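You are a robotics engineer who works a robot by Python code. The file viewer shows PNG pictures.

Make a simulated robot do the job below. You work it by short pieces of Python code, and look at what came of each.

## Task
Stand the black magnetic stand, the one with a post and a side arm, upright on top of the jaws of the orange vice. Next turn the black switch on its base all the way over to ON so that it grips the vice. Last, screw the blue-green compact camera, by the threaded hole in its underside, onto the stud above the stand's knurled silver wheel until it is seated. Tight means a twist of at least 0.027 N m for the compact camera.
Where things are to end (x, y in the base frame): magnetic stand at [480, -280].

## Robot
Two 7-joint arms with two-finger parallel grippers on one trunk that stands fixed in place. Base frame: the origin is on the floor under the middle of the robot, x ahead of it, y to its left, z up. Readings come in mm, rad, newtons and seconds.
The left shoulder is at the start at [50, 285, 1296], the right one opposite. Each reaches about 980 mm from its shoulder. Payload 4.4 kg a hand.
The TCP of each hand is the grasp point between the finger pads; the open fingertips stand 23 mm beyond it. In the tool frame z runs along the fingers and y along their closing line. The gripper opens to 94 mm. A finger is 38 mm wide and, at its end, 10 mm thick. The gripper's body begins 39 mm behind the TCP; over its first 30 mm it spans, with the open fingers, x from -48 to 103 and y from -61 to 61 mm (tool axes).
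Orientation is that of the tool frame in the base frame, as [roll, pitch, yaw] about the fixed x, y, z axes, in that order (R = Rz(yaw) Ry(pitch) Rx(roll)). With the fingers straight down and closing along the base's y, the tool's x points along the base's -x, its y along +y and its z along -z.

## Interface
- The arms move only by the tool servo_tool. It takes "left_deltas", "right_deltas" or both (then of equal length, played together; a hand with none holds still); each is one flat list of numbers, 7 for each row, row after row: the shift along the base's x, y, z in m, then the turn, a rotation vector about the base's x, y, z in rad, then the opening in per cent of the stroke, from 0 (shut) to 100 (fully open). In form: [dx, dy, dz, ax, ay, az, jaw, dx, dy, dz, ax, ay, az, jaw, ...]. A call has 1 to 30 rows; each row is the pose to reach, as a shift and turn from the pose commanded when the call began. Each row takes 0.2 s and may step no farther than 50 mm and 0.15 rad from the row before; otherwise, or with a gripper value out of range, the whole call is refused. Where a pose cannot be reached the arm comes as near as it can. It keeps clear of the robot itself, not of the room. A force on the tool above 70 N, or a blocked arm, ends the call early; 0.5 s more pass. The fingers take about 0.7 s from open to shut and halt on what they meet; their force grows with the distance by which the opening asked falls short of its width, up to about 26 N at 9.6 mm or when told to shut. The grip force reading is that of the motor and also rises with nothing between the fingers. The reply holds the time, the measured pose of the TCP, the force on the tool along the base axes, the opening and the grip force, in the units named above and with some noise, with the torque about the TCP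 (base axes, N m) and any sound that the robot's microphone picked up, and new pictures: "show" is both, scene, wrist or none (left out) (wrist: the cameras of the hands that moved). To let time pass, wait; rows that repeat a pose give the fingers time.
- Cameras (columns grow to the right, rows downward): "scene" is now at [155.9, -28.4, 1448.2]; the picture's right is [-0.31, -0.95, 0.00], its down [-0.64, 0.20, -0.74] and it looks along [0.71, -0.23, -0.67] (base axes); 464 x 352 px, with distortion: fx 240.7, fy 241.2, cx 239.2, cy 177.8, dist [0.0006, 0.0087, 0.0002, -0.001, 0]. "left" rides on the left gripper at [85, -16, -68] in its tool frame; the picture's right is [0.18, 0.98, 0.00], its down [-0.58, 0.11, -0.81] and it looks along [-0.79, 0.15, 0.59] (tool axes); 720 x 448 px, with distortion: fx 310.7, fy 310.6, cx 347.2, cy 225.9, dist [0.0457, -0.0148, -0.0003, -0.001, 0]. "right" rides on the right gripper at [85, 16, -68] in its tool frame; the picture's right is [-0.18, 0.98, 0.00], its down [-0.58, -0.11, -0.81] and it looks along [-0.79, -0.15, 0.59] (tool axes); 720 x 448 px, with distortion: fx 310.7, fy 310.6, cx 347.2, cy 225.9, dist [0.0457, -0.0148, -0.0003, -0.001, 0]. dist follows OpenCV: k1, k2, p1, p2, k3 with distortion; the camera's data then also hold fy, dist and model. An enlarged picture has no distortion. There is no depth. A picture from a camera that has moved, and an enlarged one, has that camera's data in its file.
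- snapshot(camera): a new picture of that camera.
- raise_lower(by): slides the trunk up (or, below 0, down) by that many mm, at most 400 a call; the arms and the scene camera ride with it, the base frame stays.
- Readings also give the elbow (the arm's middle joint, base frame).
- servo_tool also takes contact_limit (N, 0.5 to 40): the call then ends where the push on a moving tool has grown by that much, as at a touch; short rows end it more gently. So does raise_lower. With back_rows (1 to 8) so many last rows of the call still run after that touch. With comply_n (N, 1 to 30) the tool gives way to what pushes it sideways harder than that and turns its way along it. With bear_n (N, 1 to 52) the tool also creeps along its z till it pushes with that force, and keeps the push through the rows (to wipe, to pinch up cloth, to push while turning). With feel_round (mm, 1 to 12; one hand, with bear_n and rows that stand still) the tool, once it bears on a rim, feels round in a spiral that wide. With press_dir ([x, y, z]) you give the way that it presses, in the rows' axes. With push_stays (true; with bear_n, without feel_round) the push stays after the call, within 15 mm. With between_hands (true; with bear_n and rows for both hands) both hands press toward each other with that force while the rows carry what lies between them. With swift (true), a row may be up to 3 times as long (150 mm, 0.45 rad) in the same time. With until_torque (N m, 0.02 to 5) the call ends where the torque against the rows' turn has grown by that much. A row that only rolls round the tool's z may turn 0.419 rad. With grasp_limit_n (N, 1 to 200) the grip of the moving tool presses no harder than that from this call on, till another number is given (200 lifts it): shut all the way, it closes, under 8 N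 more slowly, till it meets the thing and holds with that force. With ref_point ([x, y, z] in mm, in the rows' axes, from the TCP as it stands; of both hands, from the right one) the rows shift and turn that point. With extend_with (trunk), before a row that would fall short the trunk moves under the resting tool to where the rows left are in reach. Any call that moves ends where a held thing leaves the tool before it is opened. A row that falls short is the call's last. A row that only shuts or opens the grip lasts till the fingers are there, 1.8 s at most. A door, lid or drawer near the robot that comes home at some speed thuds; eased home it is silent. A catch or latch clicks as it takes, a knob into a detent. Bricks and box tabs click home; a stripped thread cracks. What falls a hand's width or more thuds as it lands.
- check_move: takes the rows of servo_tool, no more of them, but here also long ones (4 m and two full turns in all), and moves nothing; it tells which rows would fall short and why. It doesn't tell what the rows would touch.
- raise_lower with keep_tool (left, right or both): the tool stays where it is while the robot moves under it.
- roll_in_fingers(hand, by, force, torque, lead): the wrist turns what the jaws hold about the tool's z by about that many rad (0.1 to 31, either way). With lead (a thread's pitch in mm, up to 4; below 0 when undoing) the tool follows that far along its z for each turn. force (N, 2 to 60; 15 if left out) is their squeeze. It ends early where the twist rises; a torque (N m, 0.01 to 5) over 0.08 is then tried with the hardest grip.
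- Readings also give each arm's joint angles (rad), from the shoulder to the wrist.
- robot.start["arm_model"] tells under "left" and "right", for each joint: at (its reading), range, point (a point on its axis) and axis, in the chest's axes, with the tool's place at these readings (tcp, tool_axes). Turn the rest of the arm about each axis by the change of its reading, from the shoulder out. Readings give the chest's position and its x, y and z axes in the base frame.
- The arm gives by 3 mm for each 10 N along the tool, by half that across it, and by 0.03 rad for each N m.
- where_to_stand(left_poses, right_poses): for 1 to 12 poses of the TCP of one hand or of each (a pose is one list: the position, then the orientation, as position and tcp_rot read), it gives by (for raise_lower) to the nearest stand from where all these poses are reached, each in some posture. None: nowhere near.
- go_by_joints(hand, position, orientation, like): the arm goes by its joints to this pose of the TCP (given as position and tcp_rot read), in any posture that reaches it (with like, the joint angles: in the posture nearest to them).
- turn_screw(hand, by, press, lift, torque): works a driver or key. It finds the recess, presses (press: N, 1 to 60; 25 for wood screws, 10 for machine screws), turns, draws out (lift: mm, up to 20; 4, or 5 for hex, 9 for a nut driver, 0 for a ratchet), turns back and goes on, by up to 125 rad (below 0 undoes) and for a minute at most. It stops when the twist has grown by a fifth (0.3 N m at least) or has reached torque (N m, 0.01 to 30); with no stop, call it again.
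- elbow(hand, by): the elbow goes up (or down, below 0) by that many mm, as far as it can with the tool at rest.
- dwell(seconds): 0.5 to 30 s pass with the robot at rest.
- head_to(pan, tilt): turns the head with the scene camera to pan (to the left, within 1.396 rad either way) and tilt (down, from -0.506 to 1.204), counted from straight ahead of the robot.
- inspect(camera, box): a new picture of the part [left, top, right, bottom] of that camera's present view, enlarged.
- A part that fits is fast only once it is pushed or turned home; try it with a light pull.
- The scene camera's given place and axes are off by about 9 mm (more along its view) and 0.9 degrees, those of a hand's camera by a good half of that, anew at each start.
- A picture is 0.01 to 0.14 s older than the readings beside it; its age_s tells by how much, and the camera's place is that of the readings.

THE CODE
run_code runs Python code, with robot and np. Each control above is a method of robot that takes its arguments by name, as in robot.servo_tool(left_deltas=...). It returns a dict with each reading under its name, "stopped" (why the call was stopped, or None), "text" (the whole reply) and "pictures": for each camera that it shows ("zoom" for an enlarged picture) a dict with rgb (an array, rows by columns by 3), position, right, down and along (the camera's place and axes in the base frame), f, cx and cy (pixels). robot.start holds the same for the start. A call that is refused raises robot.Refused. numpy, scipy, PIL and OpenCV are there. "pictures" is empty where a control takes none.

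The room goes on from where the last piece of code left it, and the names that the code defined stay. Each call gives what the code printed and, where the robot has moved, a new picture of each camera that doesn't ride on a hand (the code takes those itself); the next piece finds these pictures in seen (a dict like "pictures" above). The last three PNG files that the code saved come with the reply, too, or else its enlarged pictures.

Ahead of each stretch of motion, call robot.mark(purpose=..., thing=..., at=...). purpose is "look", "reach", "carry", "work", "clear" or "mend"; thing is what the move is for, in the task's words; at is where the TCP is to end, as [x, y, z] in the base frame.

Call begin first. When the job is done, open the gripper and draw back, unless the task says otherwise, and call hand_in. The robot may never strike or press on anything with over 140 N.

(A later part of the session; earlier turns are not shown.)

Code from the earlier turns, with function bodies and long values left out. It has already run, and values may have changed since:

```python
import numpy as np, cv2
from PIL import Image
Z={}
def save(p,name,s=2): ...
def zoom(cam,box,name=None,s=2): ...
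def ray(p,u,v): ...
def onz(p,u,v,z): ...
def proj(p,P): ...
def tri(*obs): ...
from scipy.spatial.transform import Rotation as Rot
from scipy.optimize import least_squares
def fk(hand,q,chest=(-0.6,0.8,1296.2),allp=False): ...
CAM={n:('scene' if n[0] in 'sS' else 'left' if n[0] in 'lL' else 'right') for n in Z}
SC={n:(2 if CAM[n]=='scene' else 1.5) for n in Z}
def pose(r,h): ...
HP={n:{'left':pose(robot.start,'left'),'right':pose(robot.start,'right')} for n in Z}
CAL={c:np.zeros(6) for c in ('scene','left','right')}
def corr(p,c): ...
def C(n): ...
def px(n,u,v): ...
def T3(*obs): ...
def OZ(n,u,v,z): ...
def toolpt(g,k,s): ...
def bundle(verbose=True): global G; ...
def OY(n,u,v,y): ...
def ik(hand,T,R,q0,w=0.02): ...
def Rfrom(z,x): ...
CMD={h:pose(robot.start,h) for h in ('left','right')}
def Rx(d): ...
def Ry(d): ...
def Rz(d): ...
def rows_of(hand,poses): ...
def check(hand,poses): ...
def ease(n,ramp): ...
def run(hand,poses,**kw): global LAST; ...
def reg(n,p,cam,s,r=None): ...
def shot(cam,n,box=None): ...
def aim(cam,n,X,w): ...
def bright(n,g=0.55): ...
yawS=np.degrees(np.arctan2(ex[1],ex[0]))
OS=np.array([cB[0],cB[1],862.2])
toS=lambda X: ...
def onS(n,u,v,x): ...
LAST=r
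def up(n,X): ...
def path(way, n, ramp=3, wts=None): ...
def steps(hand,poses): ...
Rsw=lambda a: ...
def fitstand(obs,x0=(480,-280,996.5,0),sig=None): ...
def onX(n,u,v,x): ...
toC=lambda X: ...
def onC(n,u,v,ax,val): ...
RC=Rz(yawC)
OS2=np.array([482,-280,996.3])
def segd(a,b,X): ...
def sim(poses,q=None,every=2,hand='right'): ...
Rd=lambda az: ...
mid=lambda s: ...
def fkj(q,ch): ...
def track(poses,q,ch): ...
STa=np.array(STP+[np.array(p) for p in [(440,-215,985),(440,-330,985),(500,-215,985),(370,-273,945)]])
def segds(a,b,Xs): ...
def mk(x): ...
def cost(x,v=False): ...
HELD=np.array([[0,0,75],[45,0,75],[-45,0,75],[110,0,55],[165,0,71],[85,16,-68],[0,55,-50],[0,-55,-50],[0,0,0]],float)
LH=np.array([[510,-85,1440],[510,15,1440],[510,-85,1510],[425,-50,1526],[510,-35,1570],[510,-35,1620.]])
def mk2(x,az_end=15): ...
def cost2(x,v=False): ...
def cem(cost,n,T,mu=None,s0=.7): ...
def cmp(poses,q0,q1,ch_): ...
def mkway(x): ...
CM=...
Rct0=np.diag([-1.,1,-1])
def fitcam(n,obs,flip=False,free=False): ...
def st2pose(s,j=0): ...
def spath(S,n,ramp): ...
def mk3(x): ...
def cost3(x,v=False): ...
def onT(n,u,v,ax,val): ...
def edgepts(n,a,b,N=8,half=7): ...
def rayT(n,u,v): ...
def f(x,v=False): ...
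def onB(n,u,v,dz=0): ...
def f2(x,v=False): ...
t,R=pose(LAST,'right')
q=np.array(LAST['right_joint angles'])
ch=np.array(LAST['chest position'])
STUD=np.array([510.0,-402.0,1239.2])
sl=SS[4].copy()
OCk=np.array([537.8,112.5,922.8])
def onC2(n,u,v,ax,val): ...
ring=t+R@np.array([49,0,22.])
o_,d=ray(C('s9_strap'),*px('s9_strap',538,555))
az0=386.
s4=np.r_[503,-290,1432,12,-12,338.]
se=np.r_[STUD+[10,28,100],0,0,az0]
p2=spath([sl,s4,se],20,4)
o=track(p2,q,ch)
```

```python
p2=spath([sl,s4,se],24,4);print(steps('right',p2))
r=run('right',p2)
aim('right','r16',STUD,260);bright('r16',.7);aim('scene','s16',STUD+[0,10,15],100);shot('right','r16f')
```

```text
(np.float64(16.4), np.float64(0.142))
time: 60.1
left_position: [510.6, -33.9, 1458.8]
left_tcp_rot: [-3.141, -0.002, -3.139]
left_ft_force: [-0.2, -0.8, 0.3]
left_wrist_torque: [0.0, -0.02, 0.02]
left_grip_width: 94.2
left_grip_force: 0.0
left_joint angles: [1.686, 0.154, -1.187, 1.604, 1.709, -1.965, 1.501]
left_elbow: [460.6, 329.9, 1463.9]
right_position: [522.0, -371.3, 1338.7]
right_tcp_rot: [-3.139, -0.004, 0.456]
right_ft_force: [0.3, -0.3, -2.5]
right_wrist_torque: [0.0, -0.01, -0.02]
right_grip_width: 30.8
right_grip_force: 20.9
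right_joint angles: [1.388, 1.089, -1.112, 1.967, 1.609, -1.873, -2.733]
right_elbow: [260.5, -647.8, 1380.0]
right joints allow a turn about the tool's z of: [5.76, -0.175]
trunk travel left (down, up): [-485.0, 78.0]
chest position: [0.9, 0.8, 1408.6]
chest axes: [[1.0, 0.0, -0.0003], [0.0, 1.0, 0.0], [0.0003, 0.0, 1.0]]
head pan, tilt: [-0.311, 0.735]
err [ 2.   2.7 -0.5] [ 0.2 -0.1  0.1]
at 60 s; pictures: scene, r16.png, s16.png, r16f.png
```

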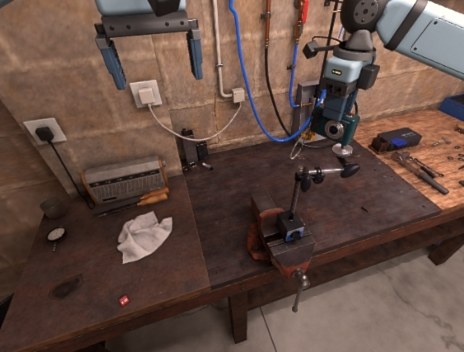

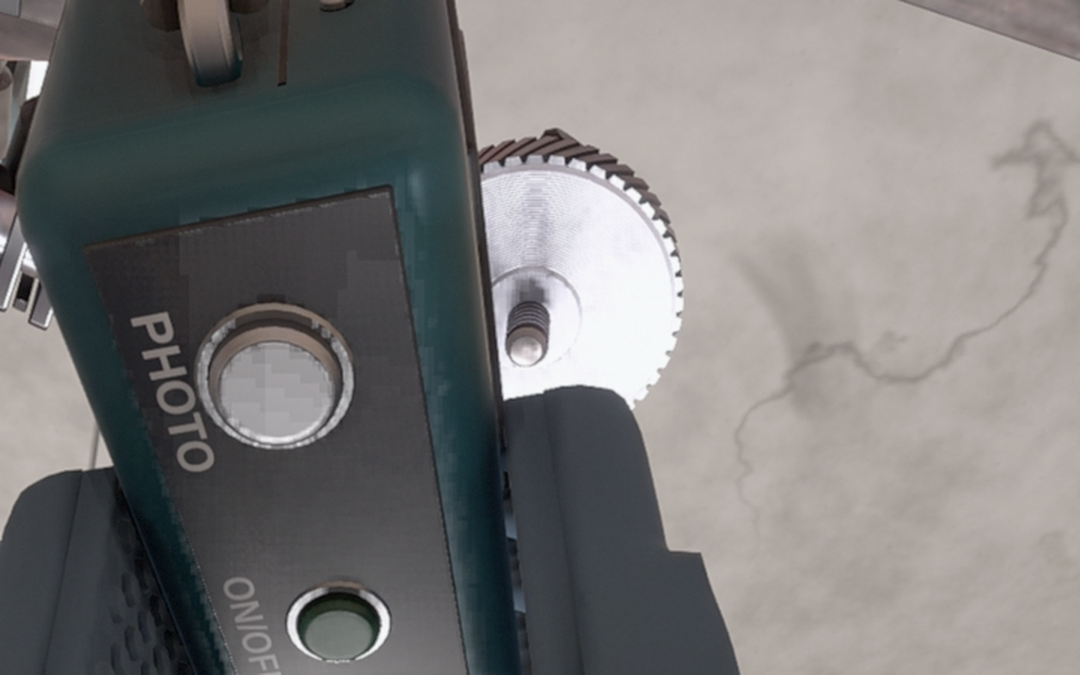

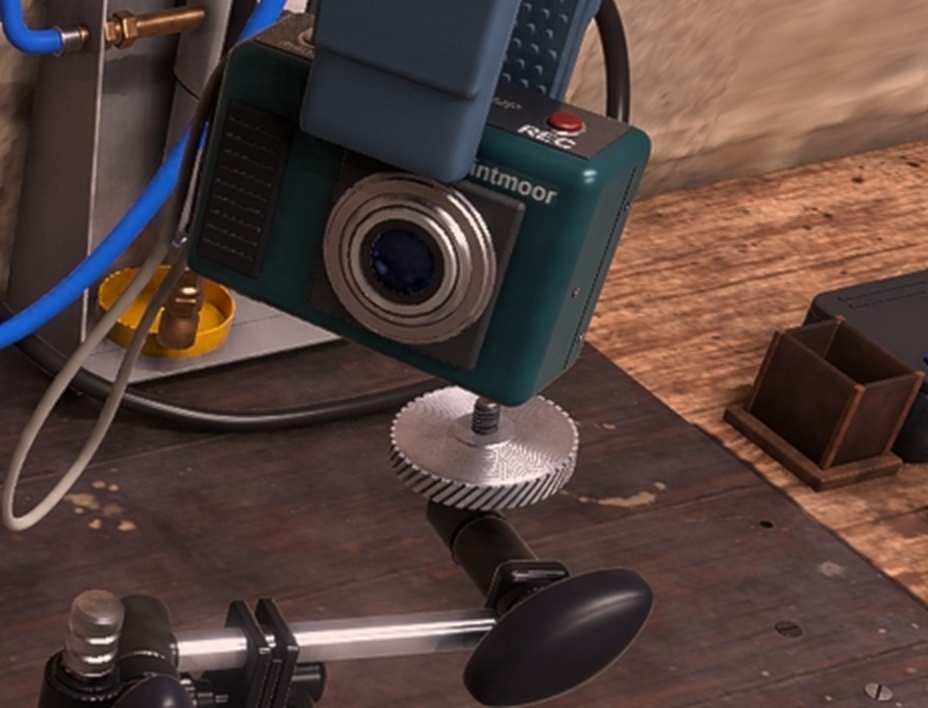

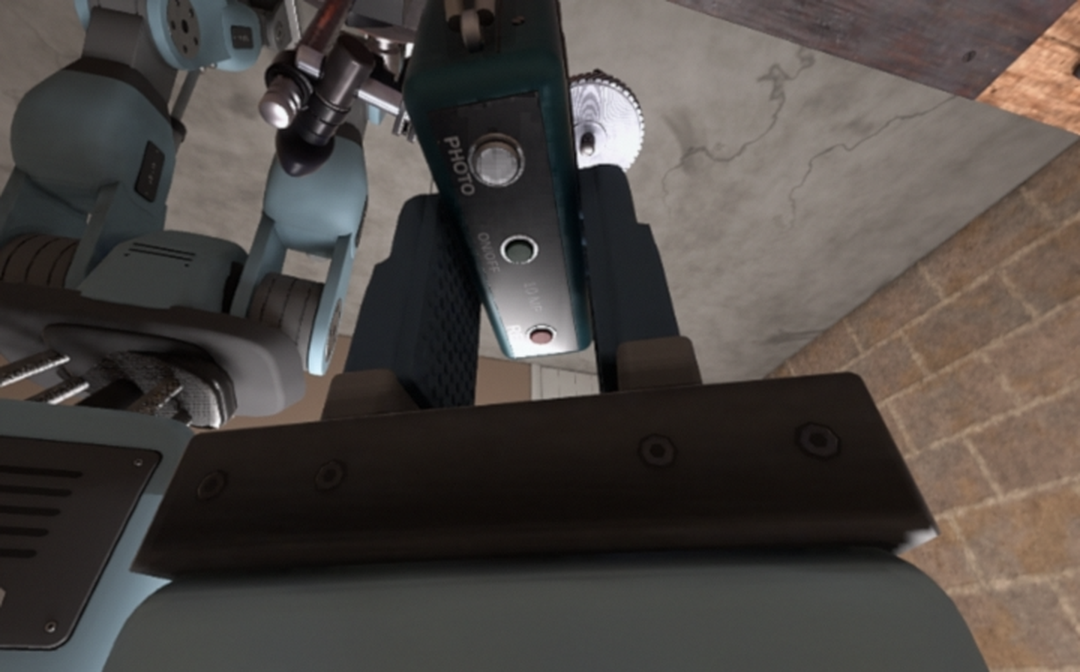

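```python
# hand camera in the tool frame (mean over pictures) with my correction
ms=[];As=[]
for n in Z:
    if CAM[n]=='right':
        t_,R_=HP[n]['right'];ms.append(R_.T@(Z[n]['position']-t_));As.append(R_.T@np.array([Z[n]['right'],Z[n]['down'],Z[n]['along']]).T)
mnt=np.median(ms,0);Am=Rot.from_matrix(np.array(As)).mean().as_matrix();print(mnt,np.std(ms,0))
def CT(n):
    p=dict(Z[n]);p['position']=mnt;p['right'],p['down'],p['along']=Am.T;return corr(p,CAL['right'])
def fitcam(obs,flip=False,tilt=0.01):
    R0_=Rz(180)@Rct0 if flip else Rct0
    def f(x):
        Rc=Rot.from_rotvec(x[3:]).as_matrix()@R0_;r=[]
        for n,k,u,v in obs:
            c=CT(n);X=x[:3]+Rc@np.array(CM[k]);r+=list((proj(c,X)-px(n,u,v))*np.linalg.norm(X-c['position'])/c['f']/0.15)
        return np.array(r+list(x[3:5]/tilt))
    s=least_squares(f,np.array([0,0,15,0,0,0.]));print('top centre in tool',s.x[:3],'rot',np.degrees(s.x[3:]),'res',(np.abs(s.fun).max()*.15).round(2));return s.x[:3],Rot.from_rotvec(s.x[3:]).as_matrix()@R0_
mkobs=lambda n,**k:[(n,a,*b) for a,b in k.items()]
fitcam(mkobs('r13',rec=(591,541),onoff=(536,338),photo=(478,128),labNR=(314,11),labFR=(525,596),labFL=(683,578)))
fitcam(mkobs('r15',rec=(579,519),onoff=(525,315),photo=(470,106),labFR=(514,570),labFL=(668,552)))
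pc,Rc=fitcam(mkobs('r16',onoff=(340,633),photo=(274,390),labNR=(85,247),labNL=(391,186))+mkobs('r15',rec=(579,519),labFR=(514,570),labFL=(668,552)))
t,R=pose(LAST,'right')
CM.update(plTF=[32.8,-17,-12.3],plBF=[32.8,-17,-54.1])
so=dict(rec=(566,121),labFR=(588,161),labFL=(632,127),plTF=(524,205),plBF=(474,370))
cs=C('s16');sh=[]
for k,uv in so.items():
    X=t+R@(pc+Rc@np.array(CM[k]));o_,d=ray(cs,*px('s16',*uv));e=(X-o_)-d*(d@(X-o_));sh.append(e);print(k,e)
sh=np.mean(sh,0);cs2=dict(cs);cs2['position']=cs['position']+sh
ct=CT('r16');cw=dict(ct);cw['position']=t+R@ct['position']
for k in('right','down','along'): cw[k]=R@ct[k]
for nm,a,b in(('top',(526,350),(488,404)),('boss',(530,316),(484,435))):
    X,e=tri((cw,*px('r16',*a)),(cs2,*px('s16',*b)));print(nm,X,e,'raw',tri((cw,*px('r16',*a)),(cs,*px('s16',*b))))
```

```text
[ 84.9  16.1 -67.9] [0.9 0.7 0.7]
top centre in tool [ 0.  -0.2 13.6] rot [ 0.4 -0.6 -0. ] res 0.47
top centre in tool [ 0.5 -0.1 13.2] rot [ 0.3 -0.   0.4] res 0.17
top centre in tool [ 1.   0.1 12.6] rot [0.4 0.2 0.6] res 0.16
rec [0.8 0.3 0.8]
labFR [1.2 0.3 1.3]
labFL [0.9 0.2 0.9]
plTF [1.  0.9 0.1]
plBF [1.6 1.3 0.5]
top [ 508.7 -400.2 1241. ] [0.4, 0.4] raw (array([ 507.9, -400.8, 1239.9]), [0.1, 0.1])
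boss [ 508.5 -401.7 1231.3] [0.3, 0.3] raw (array([ 507.7, -402.3, 1230.2]), [0.0, 0.0])
at 60 s; pictures: none, as the robot has not moved
```

```python
p=aim('right','r16w',[510,-407,1231],120)
def crop(n,box,s,out):
    im=Image.fromarray(Z[n]['rgb']);k=SC[n];l,t_,r_,b=[int(round(v/k)) for v in box]
    p=dict(Z[n]);p['rgb']=Z[n]['rgb'][t_:b,l:r_].copy();p['cx']=p['cx']-l;p['cy']=p['cy']-t_
    Z[out]=p;CAM[out]=CAM[n];SC[out]=s;HP[out]=HP[n];save(p,out+'.png',s)
crop('r_top',(120,435,396,636),5,'r_topw')
crop('s9_stud',(320,296,600,490),7,'s9w')
```

```text
at 60 s; pictures: r16w.png, r_topw.png, s9w.png
```

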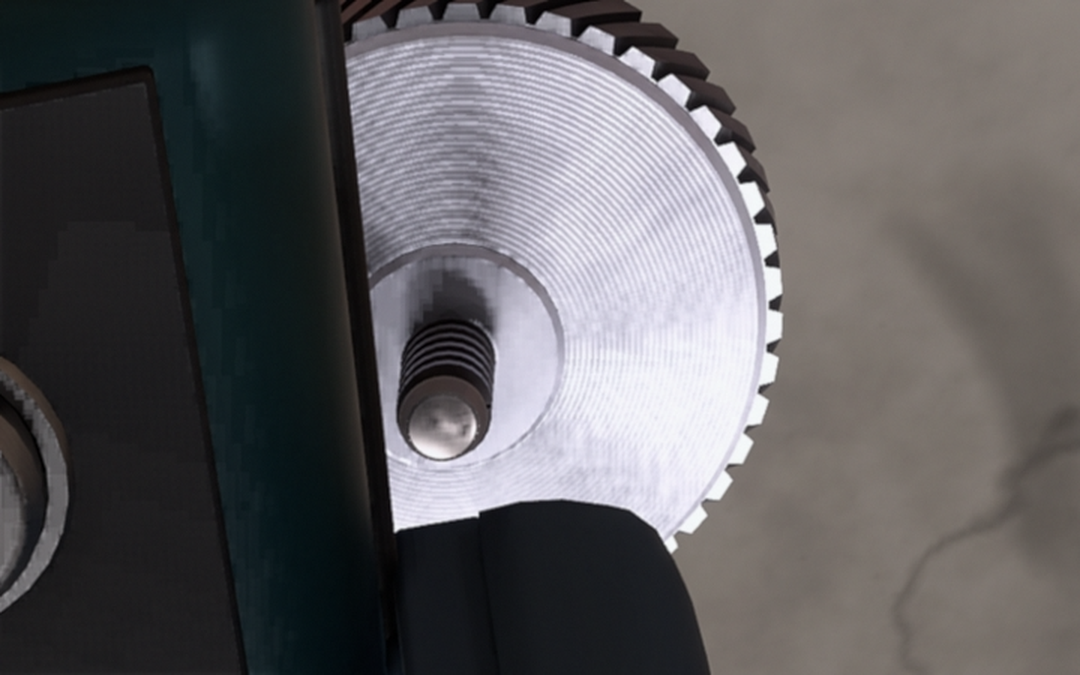

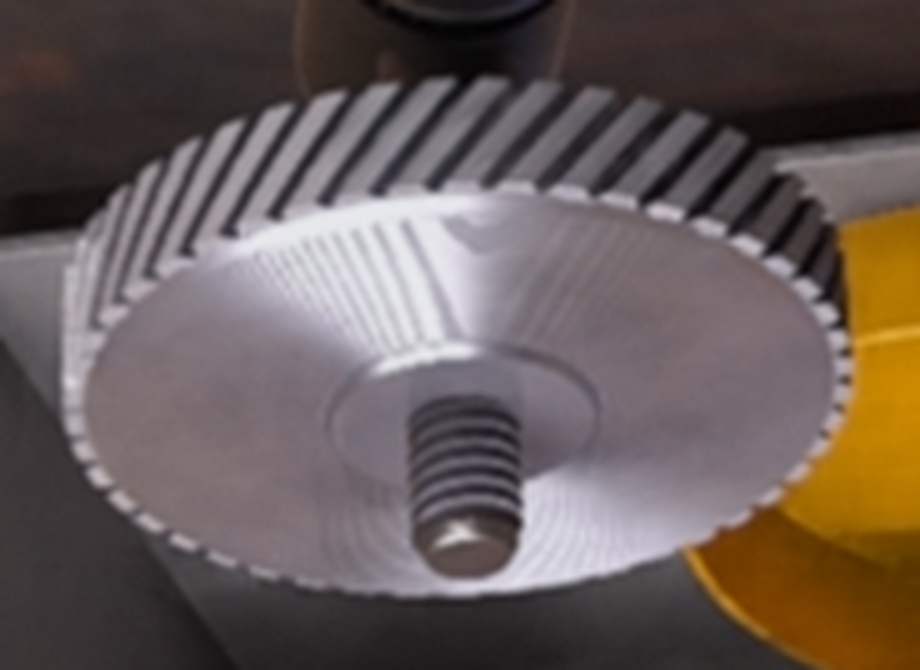

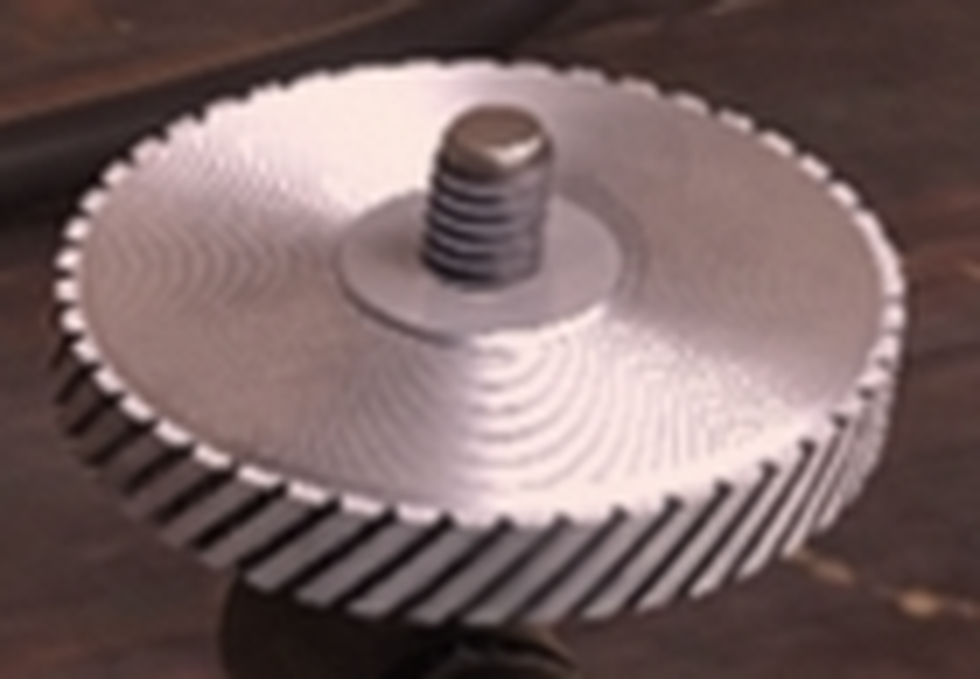

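```python
RIM={'r_topw':[(63,405),(100,312),(160,265),(240,222),(330,195),(400,184),(515,180),(620,195),(715,222),(785,259),(835,312),(853,375),(838,430),(780,497),(700,545),(600,580),(470,600),(340,592),(220,562),(145,527),(92,480),(70,445)],
's9w':[(56,285),(63,225),(105,172),(175,122),(270,86),(370,66),(470,59),(590,68),(690,95),(785,140),(850,190),(893,250),(906,305),(885,385),(830,432),(745,480),(645,513),(535,527),(420,520),(305,501),(210,470),(130,416),(80,355)],
'r16w':[(368,21),(414,9),(461,3),(510,5),(556,13),(601,30),(643,53),(680,81),(712,114),(741,152),(760,193),(774,237),(781,282),(782,326),(777,371),(765,412),(748,453),(727,489),(702,521)]}
TOP={'r_topw':(466,553),'s9w':(498,130),'r16w':(443,426)};BOSS={'r_topw':(464,420),'s9w':(481,259),'r16w':(452,355)}
dy=0.6-yawS;RM=Rz(dy)
def rayW(n,u,v):
    if n=='r16w':
        c=CT(n);o_,d=ray(c,*px(n,u,v));t_,R_=HP[n]['right'];return t_+R_@o_,R_@d
    o_,d=ray(C(n),*px(n,u,v))
    if n=='r_topw': return RM@(o_-OS)+OS2,RM@d
    return o_,d
def fitw(views,usetop=True):
    def f(x):
        nn=np.array([x[0],x[1],1]);nn/=np.linalg.norm(nn);r=[]
        for i,n in enumerate(views):
            c=x[5+3*i:8+3*i]
            for uv in RIM[n]:
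                o_,d=rayW(n,*uv);X=o_+d*((c-o_)@nn)/(d@nn);r.append((np.linalg.norm(X-c)-x[2])/0.15)
            if usetop:
                o_,d=rayW(n,*TOP[n]);r+=list(np.cross(d,c+nn*x[3]-o_)/0.2)
                o_,d=rayW(n,*BOSS[n]);r+=list(np.cross(d,c+nn*x[4]-o_)/0.3)
            r+=list((c-[508,-402,1230])/2)
        return np.array(r+[(x[3]-10)/3,(x[4]-1)/1])
    s=least_squares(f,np.r_[0,0,23.4,10,1,np.tile([508,-402,1230.],len(views))],loss='soft_l1');x=s.x
    print(views,usetop,'lean x,y deg',np.degrees(np.arctan(x[:2])),'R,top,boss',x[2:5].round(2).tolist(),x[5:].reshape(-1,3),round(s.cost,1));return x
for vs in (['r_topw'],['s9w'],['r16w']): fitw(vs)
fitw(list(RIM),False);xw=fitw(list(RIM))
```

```text
['r_topw'] True lean x,y deg [2.  8.4] R,top,boss [21.8, 10.4, 1.56] [[ 508.2 -401.6 1230.2]] 4.4
['s9w'] True lean x,y deg [2.8 8.6] R,top,boss [21.98, 10.67, 1.82] [[ 508.1 -402.  1230.4]] 8.9
['r16w'] True lean x,y deg [2.9 9.5] R,top,boss [21.65, 11.32, 1.12] [[ 508.  -402.4 1230.2]] 0.6
['r_topw', 's9w', 'r16w'] False lean x,y deg [2.4 8.5] R,top,boss [21.9, 10.0, 1.0] [[ 508.5 -401.7 1230. ]
 [ 507.8 -401.8 1230.6]
 [ 507.7 -402.4 1229.9]] 17.3
['r_topw', 's9w', 'r16w'] True lean x,y deg [2.3 8.4] R,top,boss [21.9, 10.58, 1.64] [[ 508.5 -401.7 1229.9]
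 [ 507.8 -401.7 1230.7]
 [ 507.7 -402.4 1229.9]] 19.1
at 60 s; pictures: none, as the robot has not moved
```

```python
nS=np.array([np.tan(np.radians(2.4)),np.tan(np.radians(8.6)),1]);nS/=np.linalg.norm(nS)
WC=np.array([507.9,-402.1,1230.3]);STOP=WC+10.6*nS;print(STOP)
axr=np.cross([0,0,1],nS);Rt=Rot.from_rotvec(axr/np.linalg.norm(axr)*np.arccos(nS[2])).as_matrix()
hT=np.array([-2.4,-1.7,73.3])
def hp(az,h,j=0,hT_=None,off=0):
    R_=Rt@Rd(az);return (STOP+off+h*nS-R_@(hT if hT_ is None else hT_),R_,j)
t,R=pose(LAST,'right');q=np.array(LAST['right_joint angles']);ch=np.array(LAST['chest position'])
for by in (0,60,100,140):
    q_=q.copy();z0=fkj(q_,ch)[2][3][2]
    while fkj(q_,ch)[2][3][2]<z0+by:
        T_,r_,ps,J=fkj(q_,ch);nv=np.linalg.svd(J)[2][-1];nv*=np.sign(fkj(q_+1e-3*nv,ch)[2][3][2]-ps[3][2]);q_=q_+0.01*nv
    pp=path([(t,R,0),hp(386,12),hp(386,0)],10,2);o=track(pp+[hp(386-a,0) for a in range(10,340,10)],q_,ch)
    print(by,q_.round(2).tolist(),'->',o[9][0].round(2).tolist(),o[9][1][3].round(),'end',o[-1][0].round(2).tolist(),o[-1][1][3].round())
```

```text
[ 508.3 -400.5 1240.8]
0 [1.39, 1.09, -1.11, 1.97, 1.61, -1.87, -2.73] -> [1.38, 1.1, -1.18, 1.99, 1.51, -1.95, -2.75] [ 256. -650. 1377.] end [1.31, 1.08, -1.09, 1.99, 1.49, -1.99, 3.01] [ 259. -647. 1363.]
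60 [1.72, 1.13, -1.52, 1.97, 1.7, -1.71, -2.75] -> [1.71, 1.13, -1.58, 1.99, 1.61, -1.8, -2.74] [ 247. -655. 1437.] end [1.76, 1.13, -1.63, 1.99, 1.62, -1.78, 3.02] [ 247. -655. 1444.]
100 [1.96, 1.12, -1.8, 1.97, 1.77, -1.61, -2.76] -> [1.95, 1.11, -1.86, 1.99, 1.67, -1.69, -2.75] [ 241. -653. 1478.] end [2.07, 1.09, -2.01, 1.99, 1.71, -1.63, 3.0] [ 240. -648. 1501.]
140 [2.17, 1.08, -2.07, 1.97, 1.84, -1.51, -2.79] -> [2.16, 1.07, -2.13, 1.99, 1.74, -1.58, -2.77] [ 237. -644. 1521.] end [2.39, 0.96, -2.43, 1.99, 1.84, -1.42, 2.96] [ 233. -622. 1581.]
at 60 s; pictures: none, as the robot has not moved
```

```python
r=robot.elbow(hand='right',by=50);LAST=r;print(r['right_position'],r['right_joint angles'],r['right_elbow'],r['stopped'])
t,R=pose(LAST,'right');CMD['right']=(t,R)
AZ=391.
robot.mark(purpose='carry',thing='blue-green compact camera',at=[float(v) for v in hp(AZ,0)[0]])
poses=path([(t,R,0),hp(AZ,16),hp(AZ,6)],8,3);print(steps('right',poses))
r=run('right',poses)
def hole(r=None):
    t,R=pose(r or LAST,'right');d=t+R@hT-STOP;h=d@nS
    print('hole: height',round(h,2),'side',d-h*nS,'lean err',np.degrees(np.cross(-R[:,2],nS)).round(2).tolist());return d-h*nS,h
hole()
aim('right','r17',STOP,260);bright('r17',.7);aim('scene','s17',STOP+[0,0,15],90)
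```

```text
[522.0, -371.4, 1339.1] [1.67, 1.124, -1.445, 1.963, 1.696, -1.749, -2.744] [248.4, -654.3, 1427.3] None
(np.float64(5.9), np.float64(0.047))
time: 63.1
left_position: [510.7, -34.1, 1458.8]
left_tcp_rot: [-3.141, -0.002, -3.139]
left_ft_force: [-0.8, -0.3, -0.7]
left_wrist_torque: [0.0, -0.03, 0.01]
left_grip_width: 94.2
left_grip_force: 0.0
left_joint angles: [1.686, 0.152, -1.183, 1.602, 1.709, -1.969, 1.501]
left_elbow: [462.8, 331.8, 1463.3]
right_position: [515.5, -390.6, 1317.2]
right_tcp_rot: [3.038, 0.114, 0.535]
right_ft_force: [-0.3, 0.2, -1.9]
right_wrist_torque: [0.02, 0.0, 0.0]
right_grip_width: 30.8
right_grip_force: 20.9
right_joint angles: [1.658, 1.124, -1.496, 1.981, 1.6, -1.836, -2.829]
right_elbow: [247.8, -656.8, 1427.0]
right joints allow a turn about the tool's z of: [5.76, -0.175]
trunk travel left (down, up): [-485.0, 78.0]
chest position: [0.2, 0.6, 1406.5]
chest axes: [[1.0, 0.0, -0.0004], [0.0, 1.0, 0.0001], [0.0004, -0.0001, 1.0]]
head pan, tilt: [-0.311, 0.735]
err [ 0.9 -1.7 -1.8] [ 0.2  0.2 -0. ]
hole: height 3.99 side [ 0.8 -1.2  0.1] lean err [-0.16, -0.18, 0.03]
at 63 s; pictures: scene, r17.png, s17.png
```

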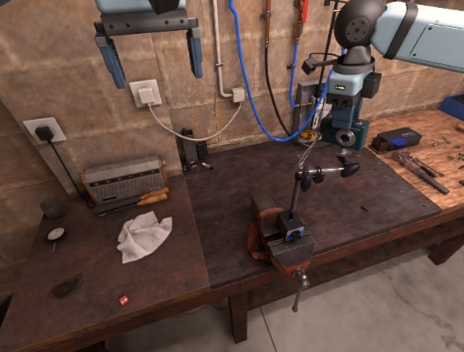

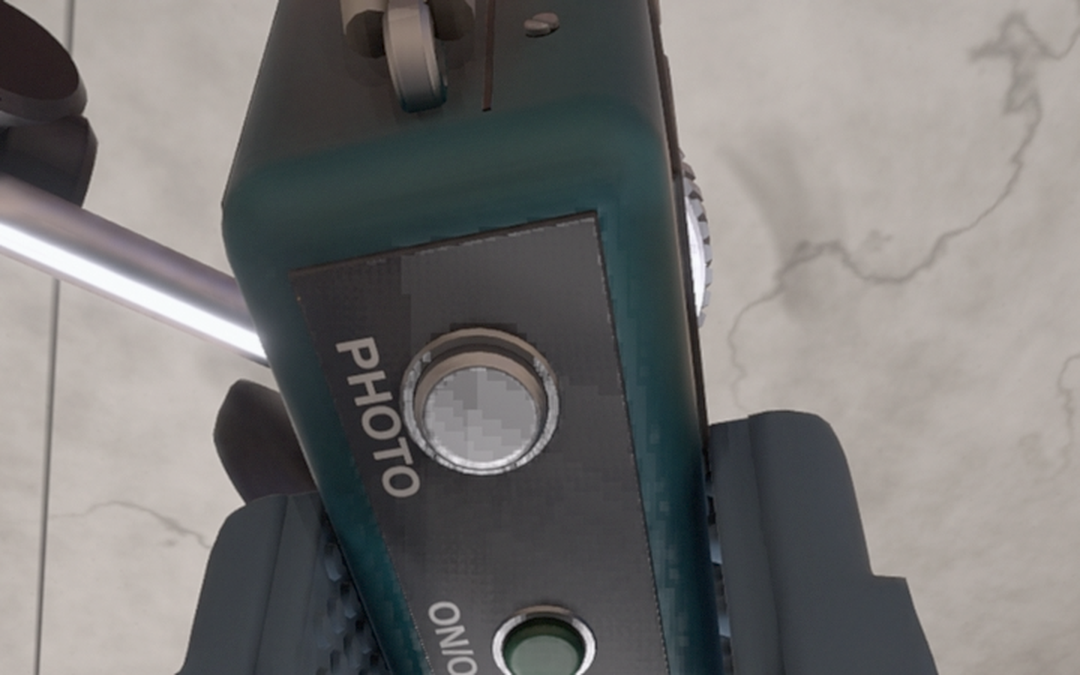

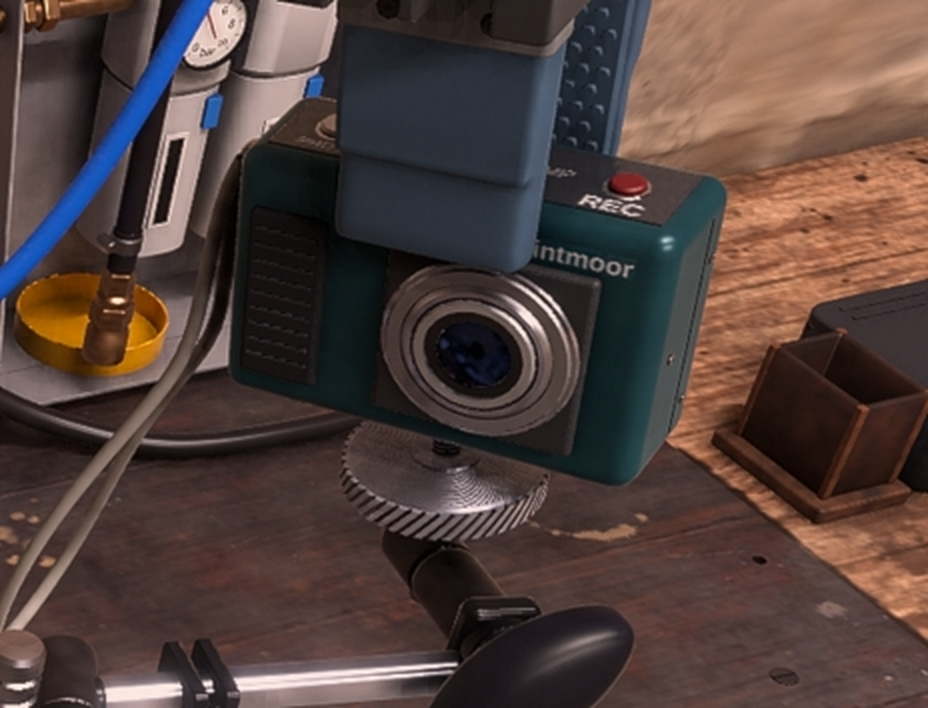

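```python
t,R=pose(LAST,'right')
pc,Rc=fitcam(mkobs('r17',onoff=(544,655),photo=(479,417),labNR=(290,270),labNL=(595,212))+mkobs('r15',rec=(579,519),labFR=(514,570),labFL=(668,552)))
# predicted wheel rim in the hand picture
e1=Rt[:,0];e2=Rt[:,1];ang=np.linspace(0,2*np.pi,360)
rim=np.array([(proj(CT('r17'),R.T@(WC+21.9*(np.cos(a)*e1+np.sin(a)*e2)-t))+.5)*1.5-.5 for a in ang]);i=rim[:,0].argmax();print('rim limb',rim[i],'seen (711,265); mm/px',np.linalg.norm(R.T@(WC-t)-mnt)/Z['r17']['f']/1.5)
so=dict(rec=(628,183),labFR=(663,222),labFL=(704,178),plTF=(602,282),plBF=(569,455))
cs=C('s17');sh=[]
for k,uv in so.items():
    X=t+R@(pc+Rc@np.array(CM[k]));o_,d=ray(cs,*px('s17',*uv));e=(X-o_)-d*(d@(X-o_));sh.append(e);print(k,R.T@e)
sh=np.mean(sh,0);cs2=dict(cs);cs2['position']=cs['position']+sh
for c_ in (cs,cs2):
    o_,d=ray(c_,*px('s17',445,455));X=WC+1.5*nS;e=(o_-X)-d*(d@(o_-X));print('seen boss - model boss, tool axes',R.T@e)
print('model stud in tool',R.T@(STOP-t))
```

```text
top centre in tool [ 0.9  0.  12.8] rot [0.2 0.1 0.6] res 0.3
rim limb [708.4 270. ] seen (711,265); mm/px 0.1380477422825906
rec [ 0.9  0.2 -0.7]
labFR [ 1.2 -0.1 -0.4]
labFL [ 1.5  0.3 -1.2]
plTF [ 1.9 -0.5 -0.1]
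plBF [ 1.6 -0.  -0.6]
seen boss - model boss, tool axes [-0.2 -0.4  0.6]
seen boss - model boss, tool axes [ 1.2 -0.4 -0. ]
model stud in tool [-2.4 -3.1 77.3]
at 63 s; pictures: none, as the robot has not moved
```

```python
Rk=Rt@Rd(AZ);CMD['right']=(t,Rk)
lat=R@np.array([0.6,-1.05,0])
STOP=STOP+R@np.array([0.6,0.35,0]);WC=STOP-10.6*nS
robot.mark(purpose='work',thing='blue-green compact camera onto the stud',at=[float(v) for v in hp(AZ,-8)[0]])
poses=[(t+lat-k*nS,Rk,0) for k in [1,2,2.7,3.4,4,4.6,5.2,5.8,6.4,7,7.6,8.2,8.8,9.4,10]]
r=run('right',poses,contact_limit=3.5);hole()
aim('right','r18',STOP,260);bright('r18',.7);aim('scene','s18',STOP+[0,0,15],90)
```

```text
time: 65.8
left_position: [510.5, -33.9, 1458.9]
left_tcp_rot: [-3.141, -0.002, -3.139]
left_ft_force: [0.7, 0.8, 0.9]
left_wrist_torque: [-0.04, -0.03, 0.02]
left_grip_width: 94.2
left_grip_force: 0.2
left_joint angles: [1.686, 0.154, -1.183, 1.602, 1.709, -1.969, 1.501]
left_elbow: [462.8, 331.8, 1463.3]
right_position: [514.4, -388.4, 1313.4]
right_tcp_rot: [3.033, 0.11, 0.535]
right_ft_force: [0.5, 0.4, -2.8]
right_wrist_torque: [-0.03, -0.04, 0.01]
right_grip_width: 30.7
right_grip_force: 20.6
right_joint angles: [1.651, 1.122, -1.496, 1.984, 1.595, -1.829, -2.824]
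right_elbow: [249.4, -655.7, 1425.9]
right joints allow a turn about the tool's z of: [5.76, -0.175]
trunk travel left (down, up): [-487.0, 77.0]
chest position: [0.0, 0.7, 1406.4]
chest axes: [[1.0, 0.0, -0.0002], [0.0, 1.0, 0.0], [0.0002, 0.0, 1.0]]
head pan, tilt: [-0.311, 0.735]
stopped in row 10 (right hand): the force on the tool changed by as much as was asked; the commanded pose now lies on the row's line, as far along as the tool got
err [-0.7  2.5  6.3] [ 0.  -0.2  0. ]
hole: height 0.51 side [-0.4  1.3 -0.2] lean err [-0.03, 0.16, -0.02]
at 66 s; pictures: scene, r18.png, s18.png
```

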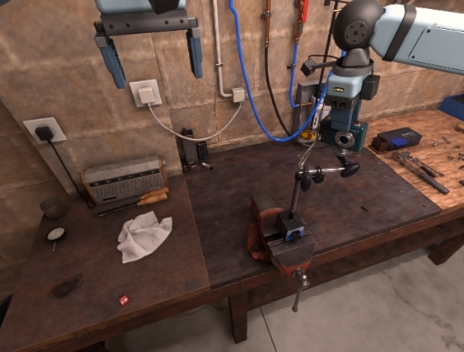

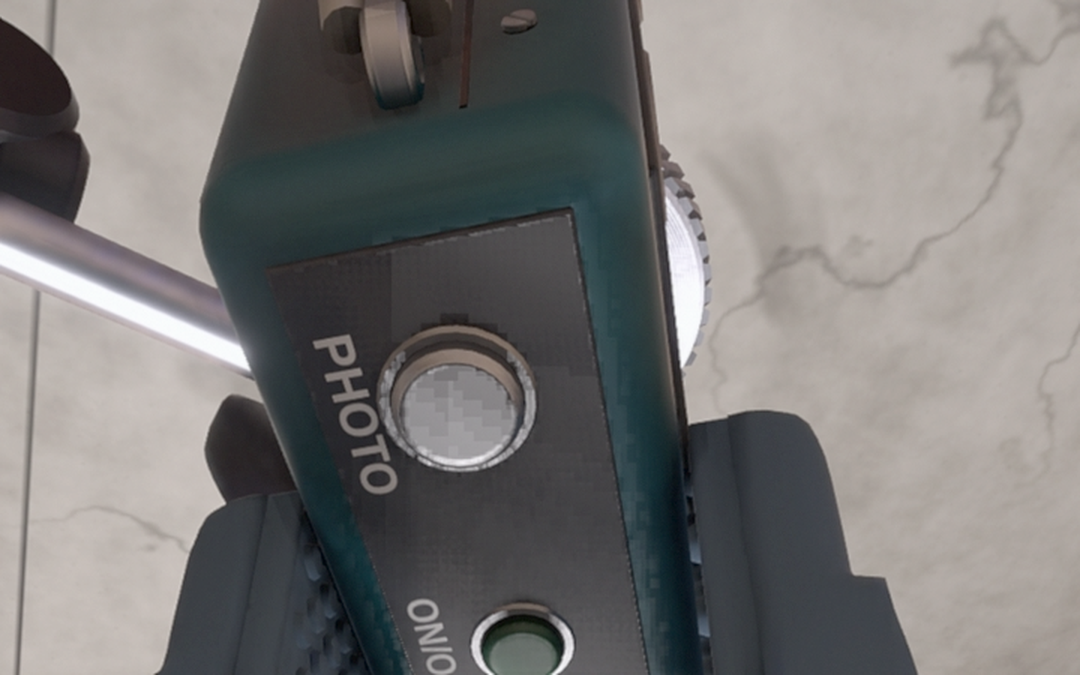

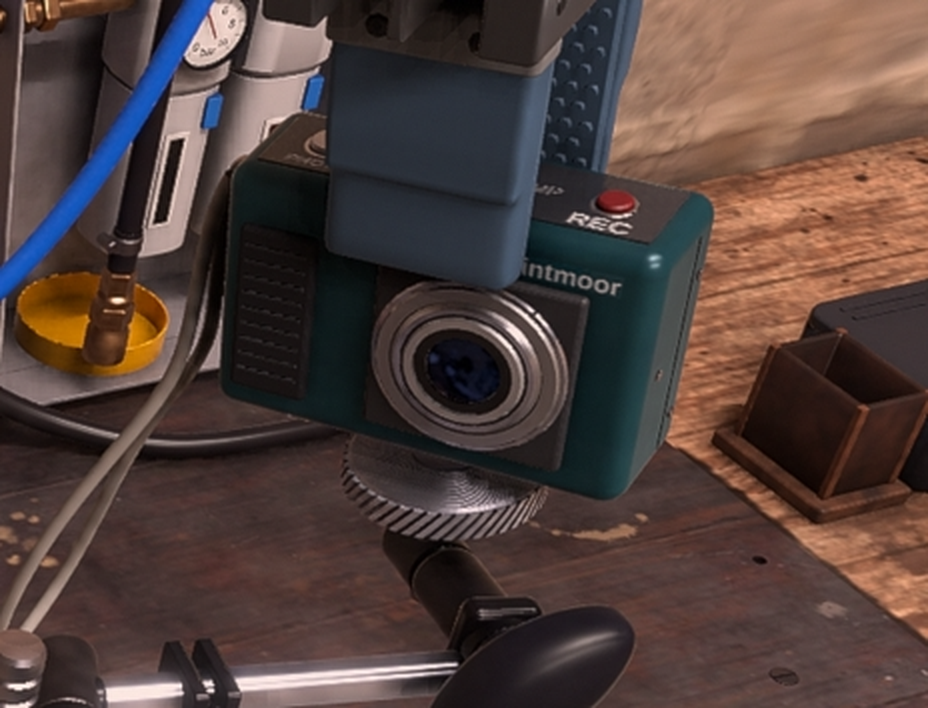

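```python
t,R=pose(LAST,'right');CMD['right']=(t,Rk)
sd,h=hole()
poses=[(t-sd*k,Rk,0) for k in (0.5,1,1,1,1,1,1)]
r=run('right',poses,bear_n=5);hole()
aim('right','r19',STOP,260);bright('r19',.7);aim('scene','s19',STOP+[0,0,15],90)
```

```text
hole: height 0.51 side [-0.4  1.3 -0.2] lean err [-0.03, 0.16, -0.02]
time: 67.4
left_position: [510.1, -34.6, 1458.5]
left_tcp_rot: [-3.14, -0.002, -3.139]
left_ft_force: [-0.5, 0.4, 0.2]
left_mean force: [0.01, -0.16, 0.03]
left_wrist_torque: [0.0, 0.02, 0.01]
left_grip_width: 94.2
left_grip_force: 0.2
left_joint angles: [1.686, 0.152, -1.183, 1.602, 1.709, -1.969, 1.501]
left_elbow: [462.8, 331.8, 1463.3]
right_position: [514.3, -388.7, 1313.4]
right_tcp_rot: [3.035, 0.11, 0.535]
right_ft_force: [0.7, 4.7, 0.3]
right_mean force: [1.46, 4.24, 2.59]
right_wrist_torque: [0.02, -0.01, -0.02]
right_grip_width: 30.7
right_grip_force: 20.2
right_joint angles: [1.648, 1.126, -1.494, 1.984, 1.595, -1.827, -2.827]
right_elbow: [249.0, -655.0, 1421.1]
right joints allow a turn about the tool's z of: [5.76, -0.175]
trunk travel left (down, up): [-487.0, 77.0]
chest position: [0.7, 1.0, 1406.7]
chest axes: [[1.0, 0.0, -0.0002], [0.0, 1.0, -0.0008], [0.0002, 0.0008, 1.0]]
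head pan, tilt: [-0.311, 0.735]
err [-0.5  1.  -0.2] [ 0.1 -0.1 -0. ]
hole: height 0.46 side [-0.6  1.2 -0.2] lean err [-0.13, 0.1, -0.01]
at 67 s; pictures: scene, r19.png, s19.png
```

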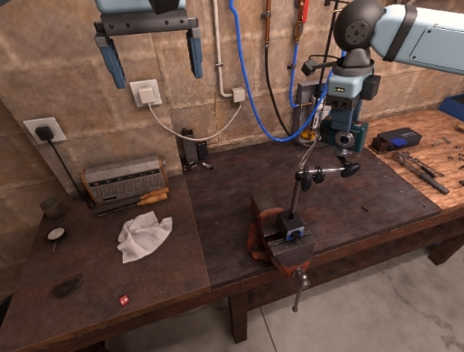

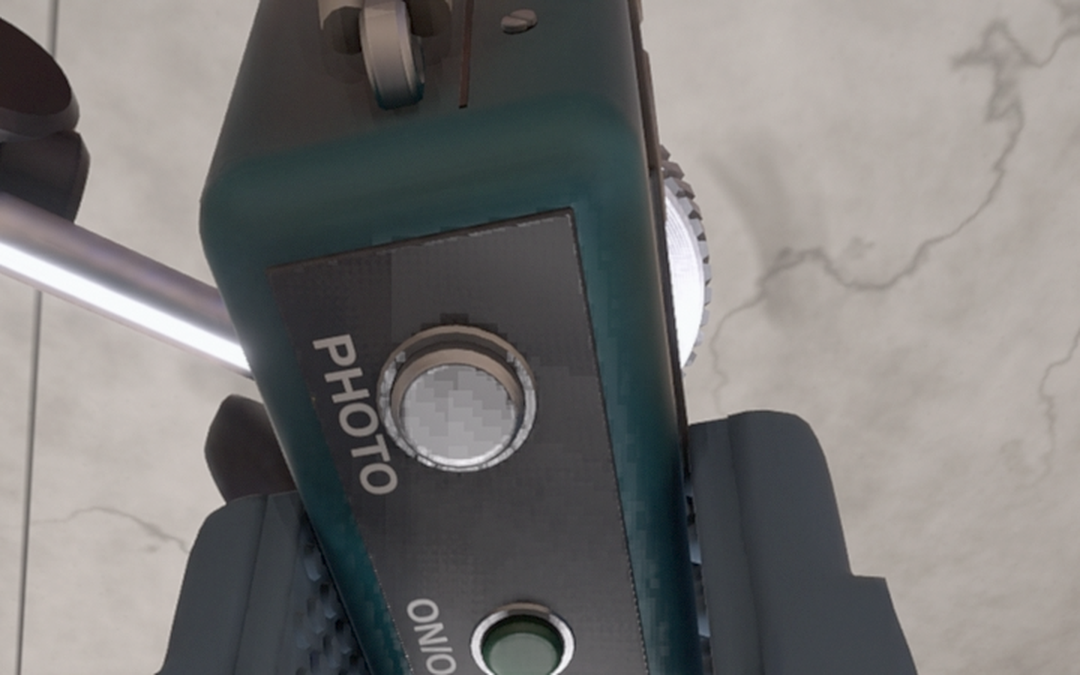

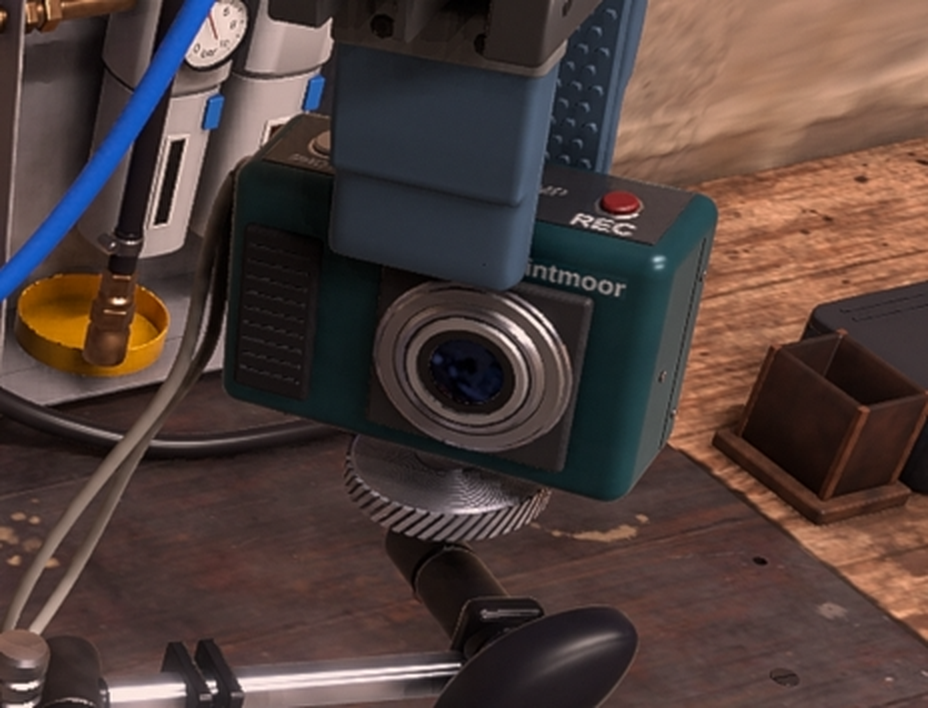

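```python
def brief(r):
    t,R=pose(r,'right');F=np.array(r.get('right_mean force',r['right_ft_force']))+[0,0,1.7*HOLD];M=np.array(r['right_wrist_torque'])
    az=np.degrees(np.arctan2(*(Rt.T@R)[[1,0],0]))
    print('az',round(az,1),'TCP in stud axes',Rt.T@(t-STOP),'F',Rt.T@F,'M',(Rt.T@M).round(2).tolist(),'lean',np.degrees(np.cross(-R[:,2],nS)).round(2).tolist(),'w',r['right_grip_width'],r['right_grip_force'],'q7',r['right_joint angles'][6],'| stop:',r['stopped'],[l for l in r['text'].split('\n') if l.startswith('heard')])
    return Rt.T@F
HOLD=1
def turn(a0,a1,n,hx,corr=np.zeros(3),jaw=0,feed=0,ramp=2,hold=2,**kw):
    # deltas only: orbit of the TCP about the stud axis, plus a sideways correction and the thread's feed
    global LAST
    h=np.array([hx[0],hx[1],0.]);R0_=Rt@Rd(a0);rows=[];ss=list(ease(n,ramp))+[1]*hold
    for i,s in enumerate(ss):
        a=a0+(a1-a0)*s;d=R0_@h-Rt@Rd(a)@h+np.array(corr)*min(1,(i+1)/3)+nS*feed*(a-a0)/360
        rows+=list(d/1000)+list(nS*np.radians(a-a0))+[jaw]
    r=robot.servo_tool(right_deltas=[float(v) for v in rows],**kw);LAST=r;brief(r);return r
robot.mark(purpose='work',thing='screw the compact camera onto the stud',at=[float(v) for v in hp(AZ,-3)[0]])
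brief(LAST)
hx=[-2.6,-0.8]
r=turn(391,321,11,hx,corr=sd,bear_n=4,until_torque=0.2)
shot('right','r20');aim('scene','s20',STOP+[0,0,0],130)
```

```text
az 31.0 TCP in stud axes [ 2.2  0.8 73.8] F [1.3 3.5 4.9] M [0.02, -0.01, -0.02] lean [-0.13, 0.1, -0.01] w 30.7 20.2 q7 -2.827 | stop: None []
az -39.0 TCP in stud axes [ 3.  -2.8 74.6] F [ 4.6 -2.2  3.6] M [-0.01, 0.04, -0.0] lean [-0.2, -0.12, 0.03] w 30.5 20.6 q7 -1.611 | stop: None []
at 70 s; pictures: scene, r20.png, s20.png
```

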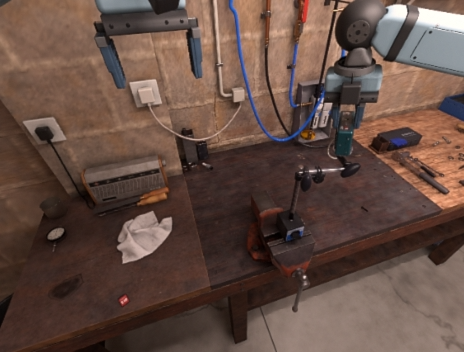

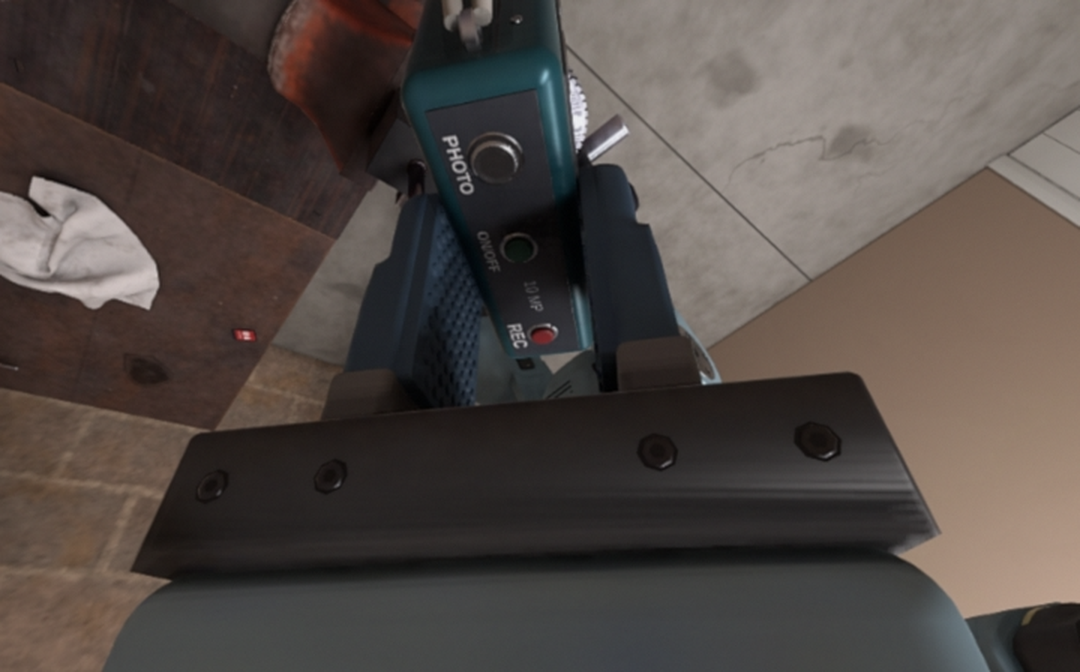

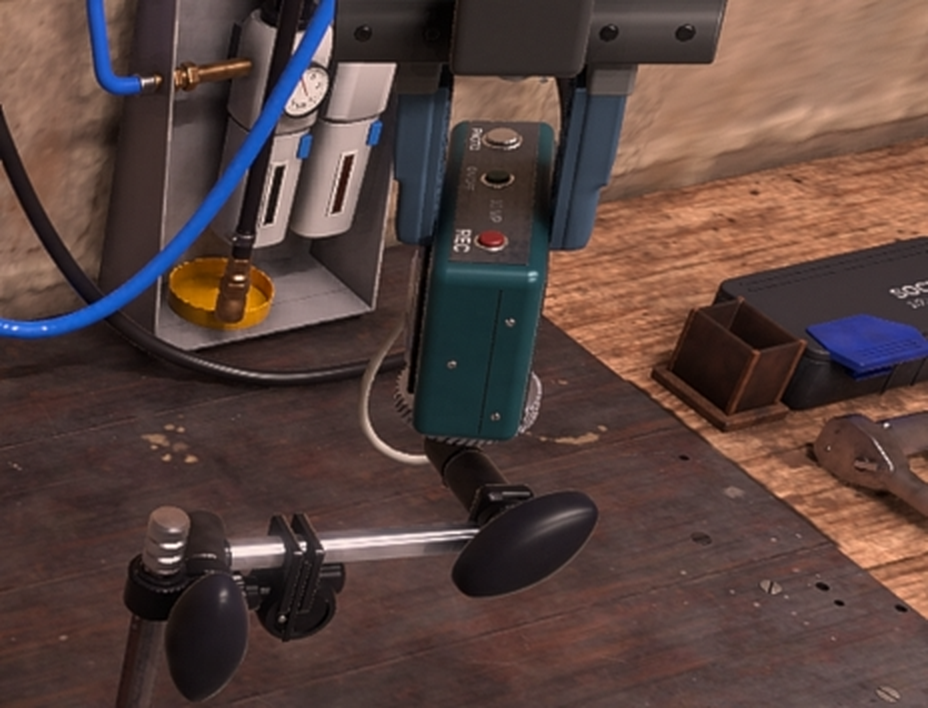

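```python
hx=[-2.9,0.1]
r=turn(321,221,15,hx,corr=Rt@np.array([1.25,-0.6,0]),bear_n=3,until_torque=0.2)
shot('right','r21');aim('scene','s21',STOP+[0,0,-10],130)
```

```text
az -138.7 TCP in stud axes [-3.4 -3.8 74. ] F [-1.1 -0.   2.4] M [0.03, 0.05, -0.01] lean [-0.26, -0.14, 0.03] w 30.5 20.6 q7 0.131 | stop: None []
at 75 s; pictures: scene, r21.png, s21.png
```

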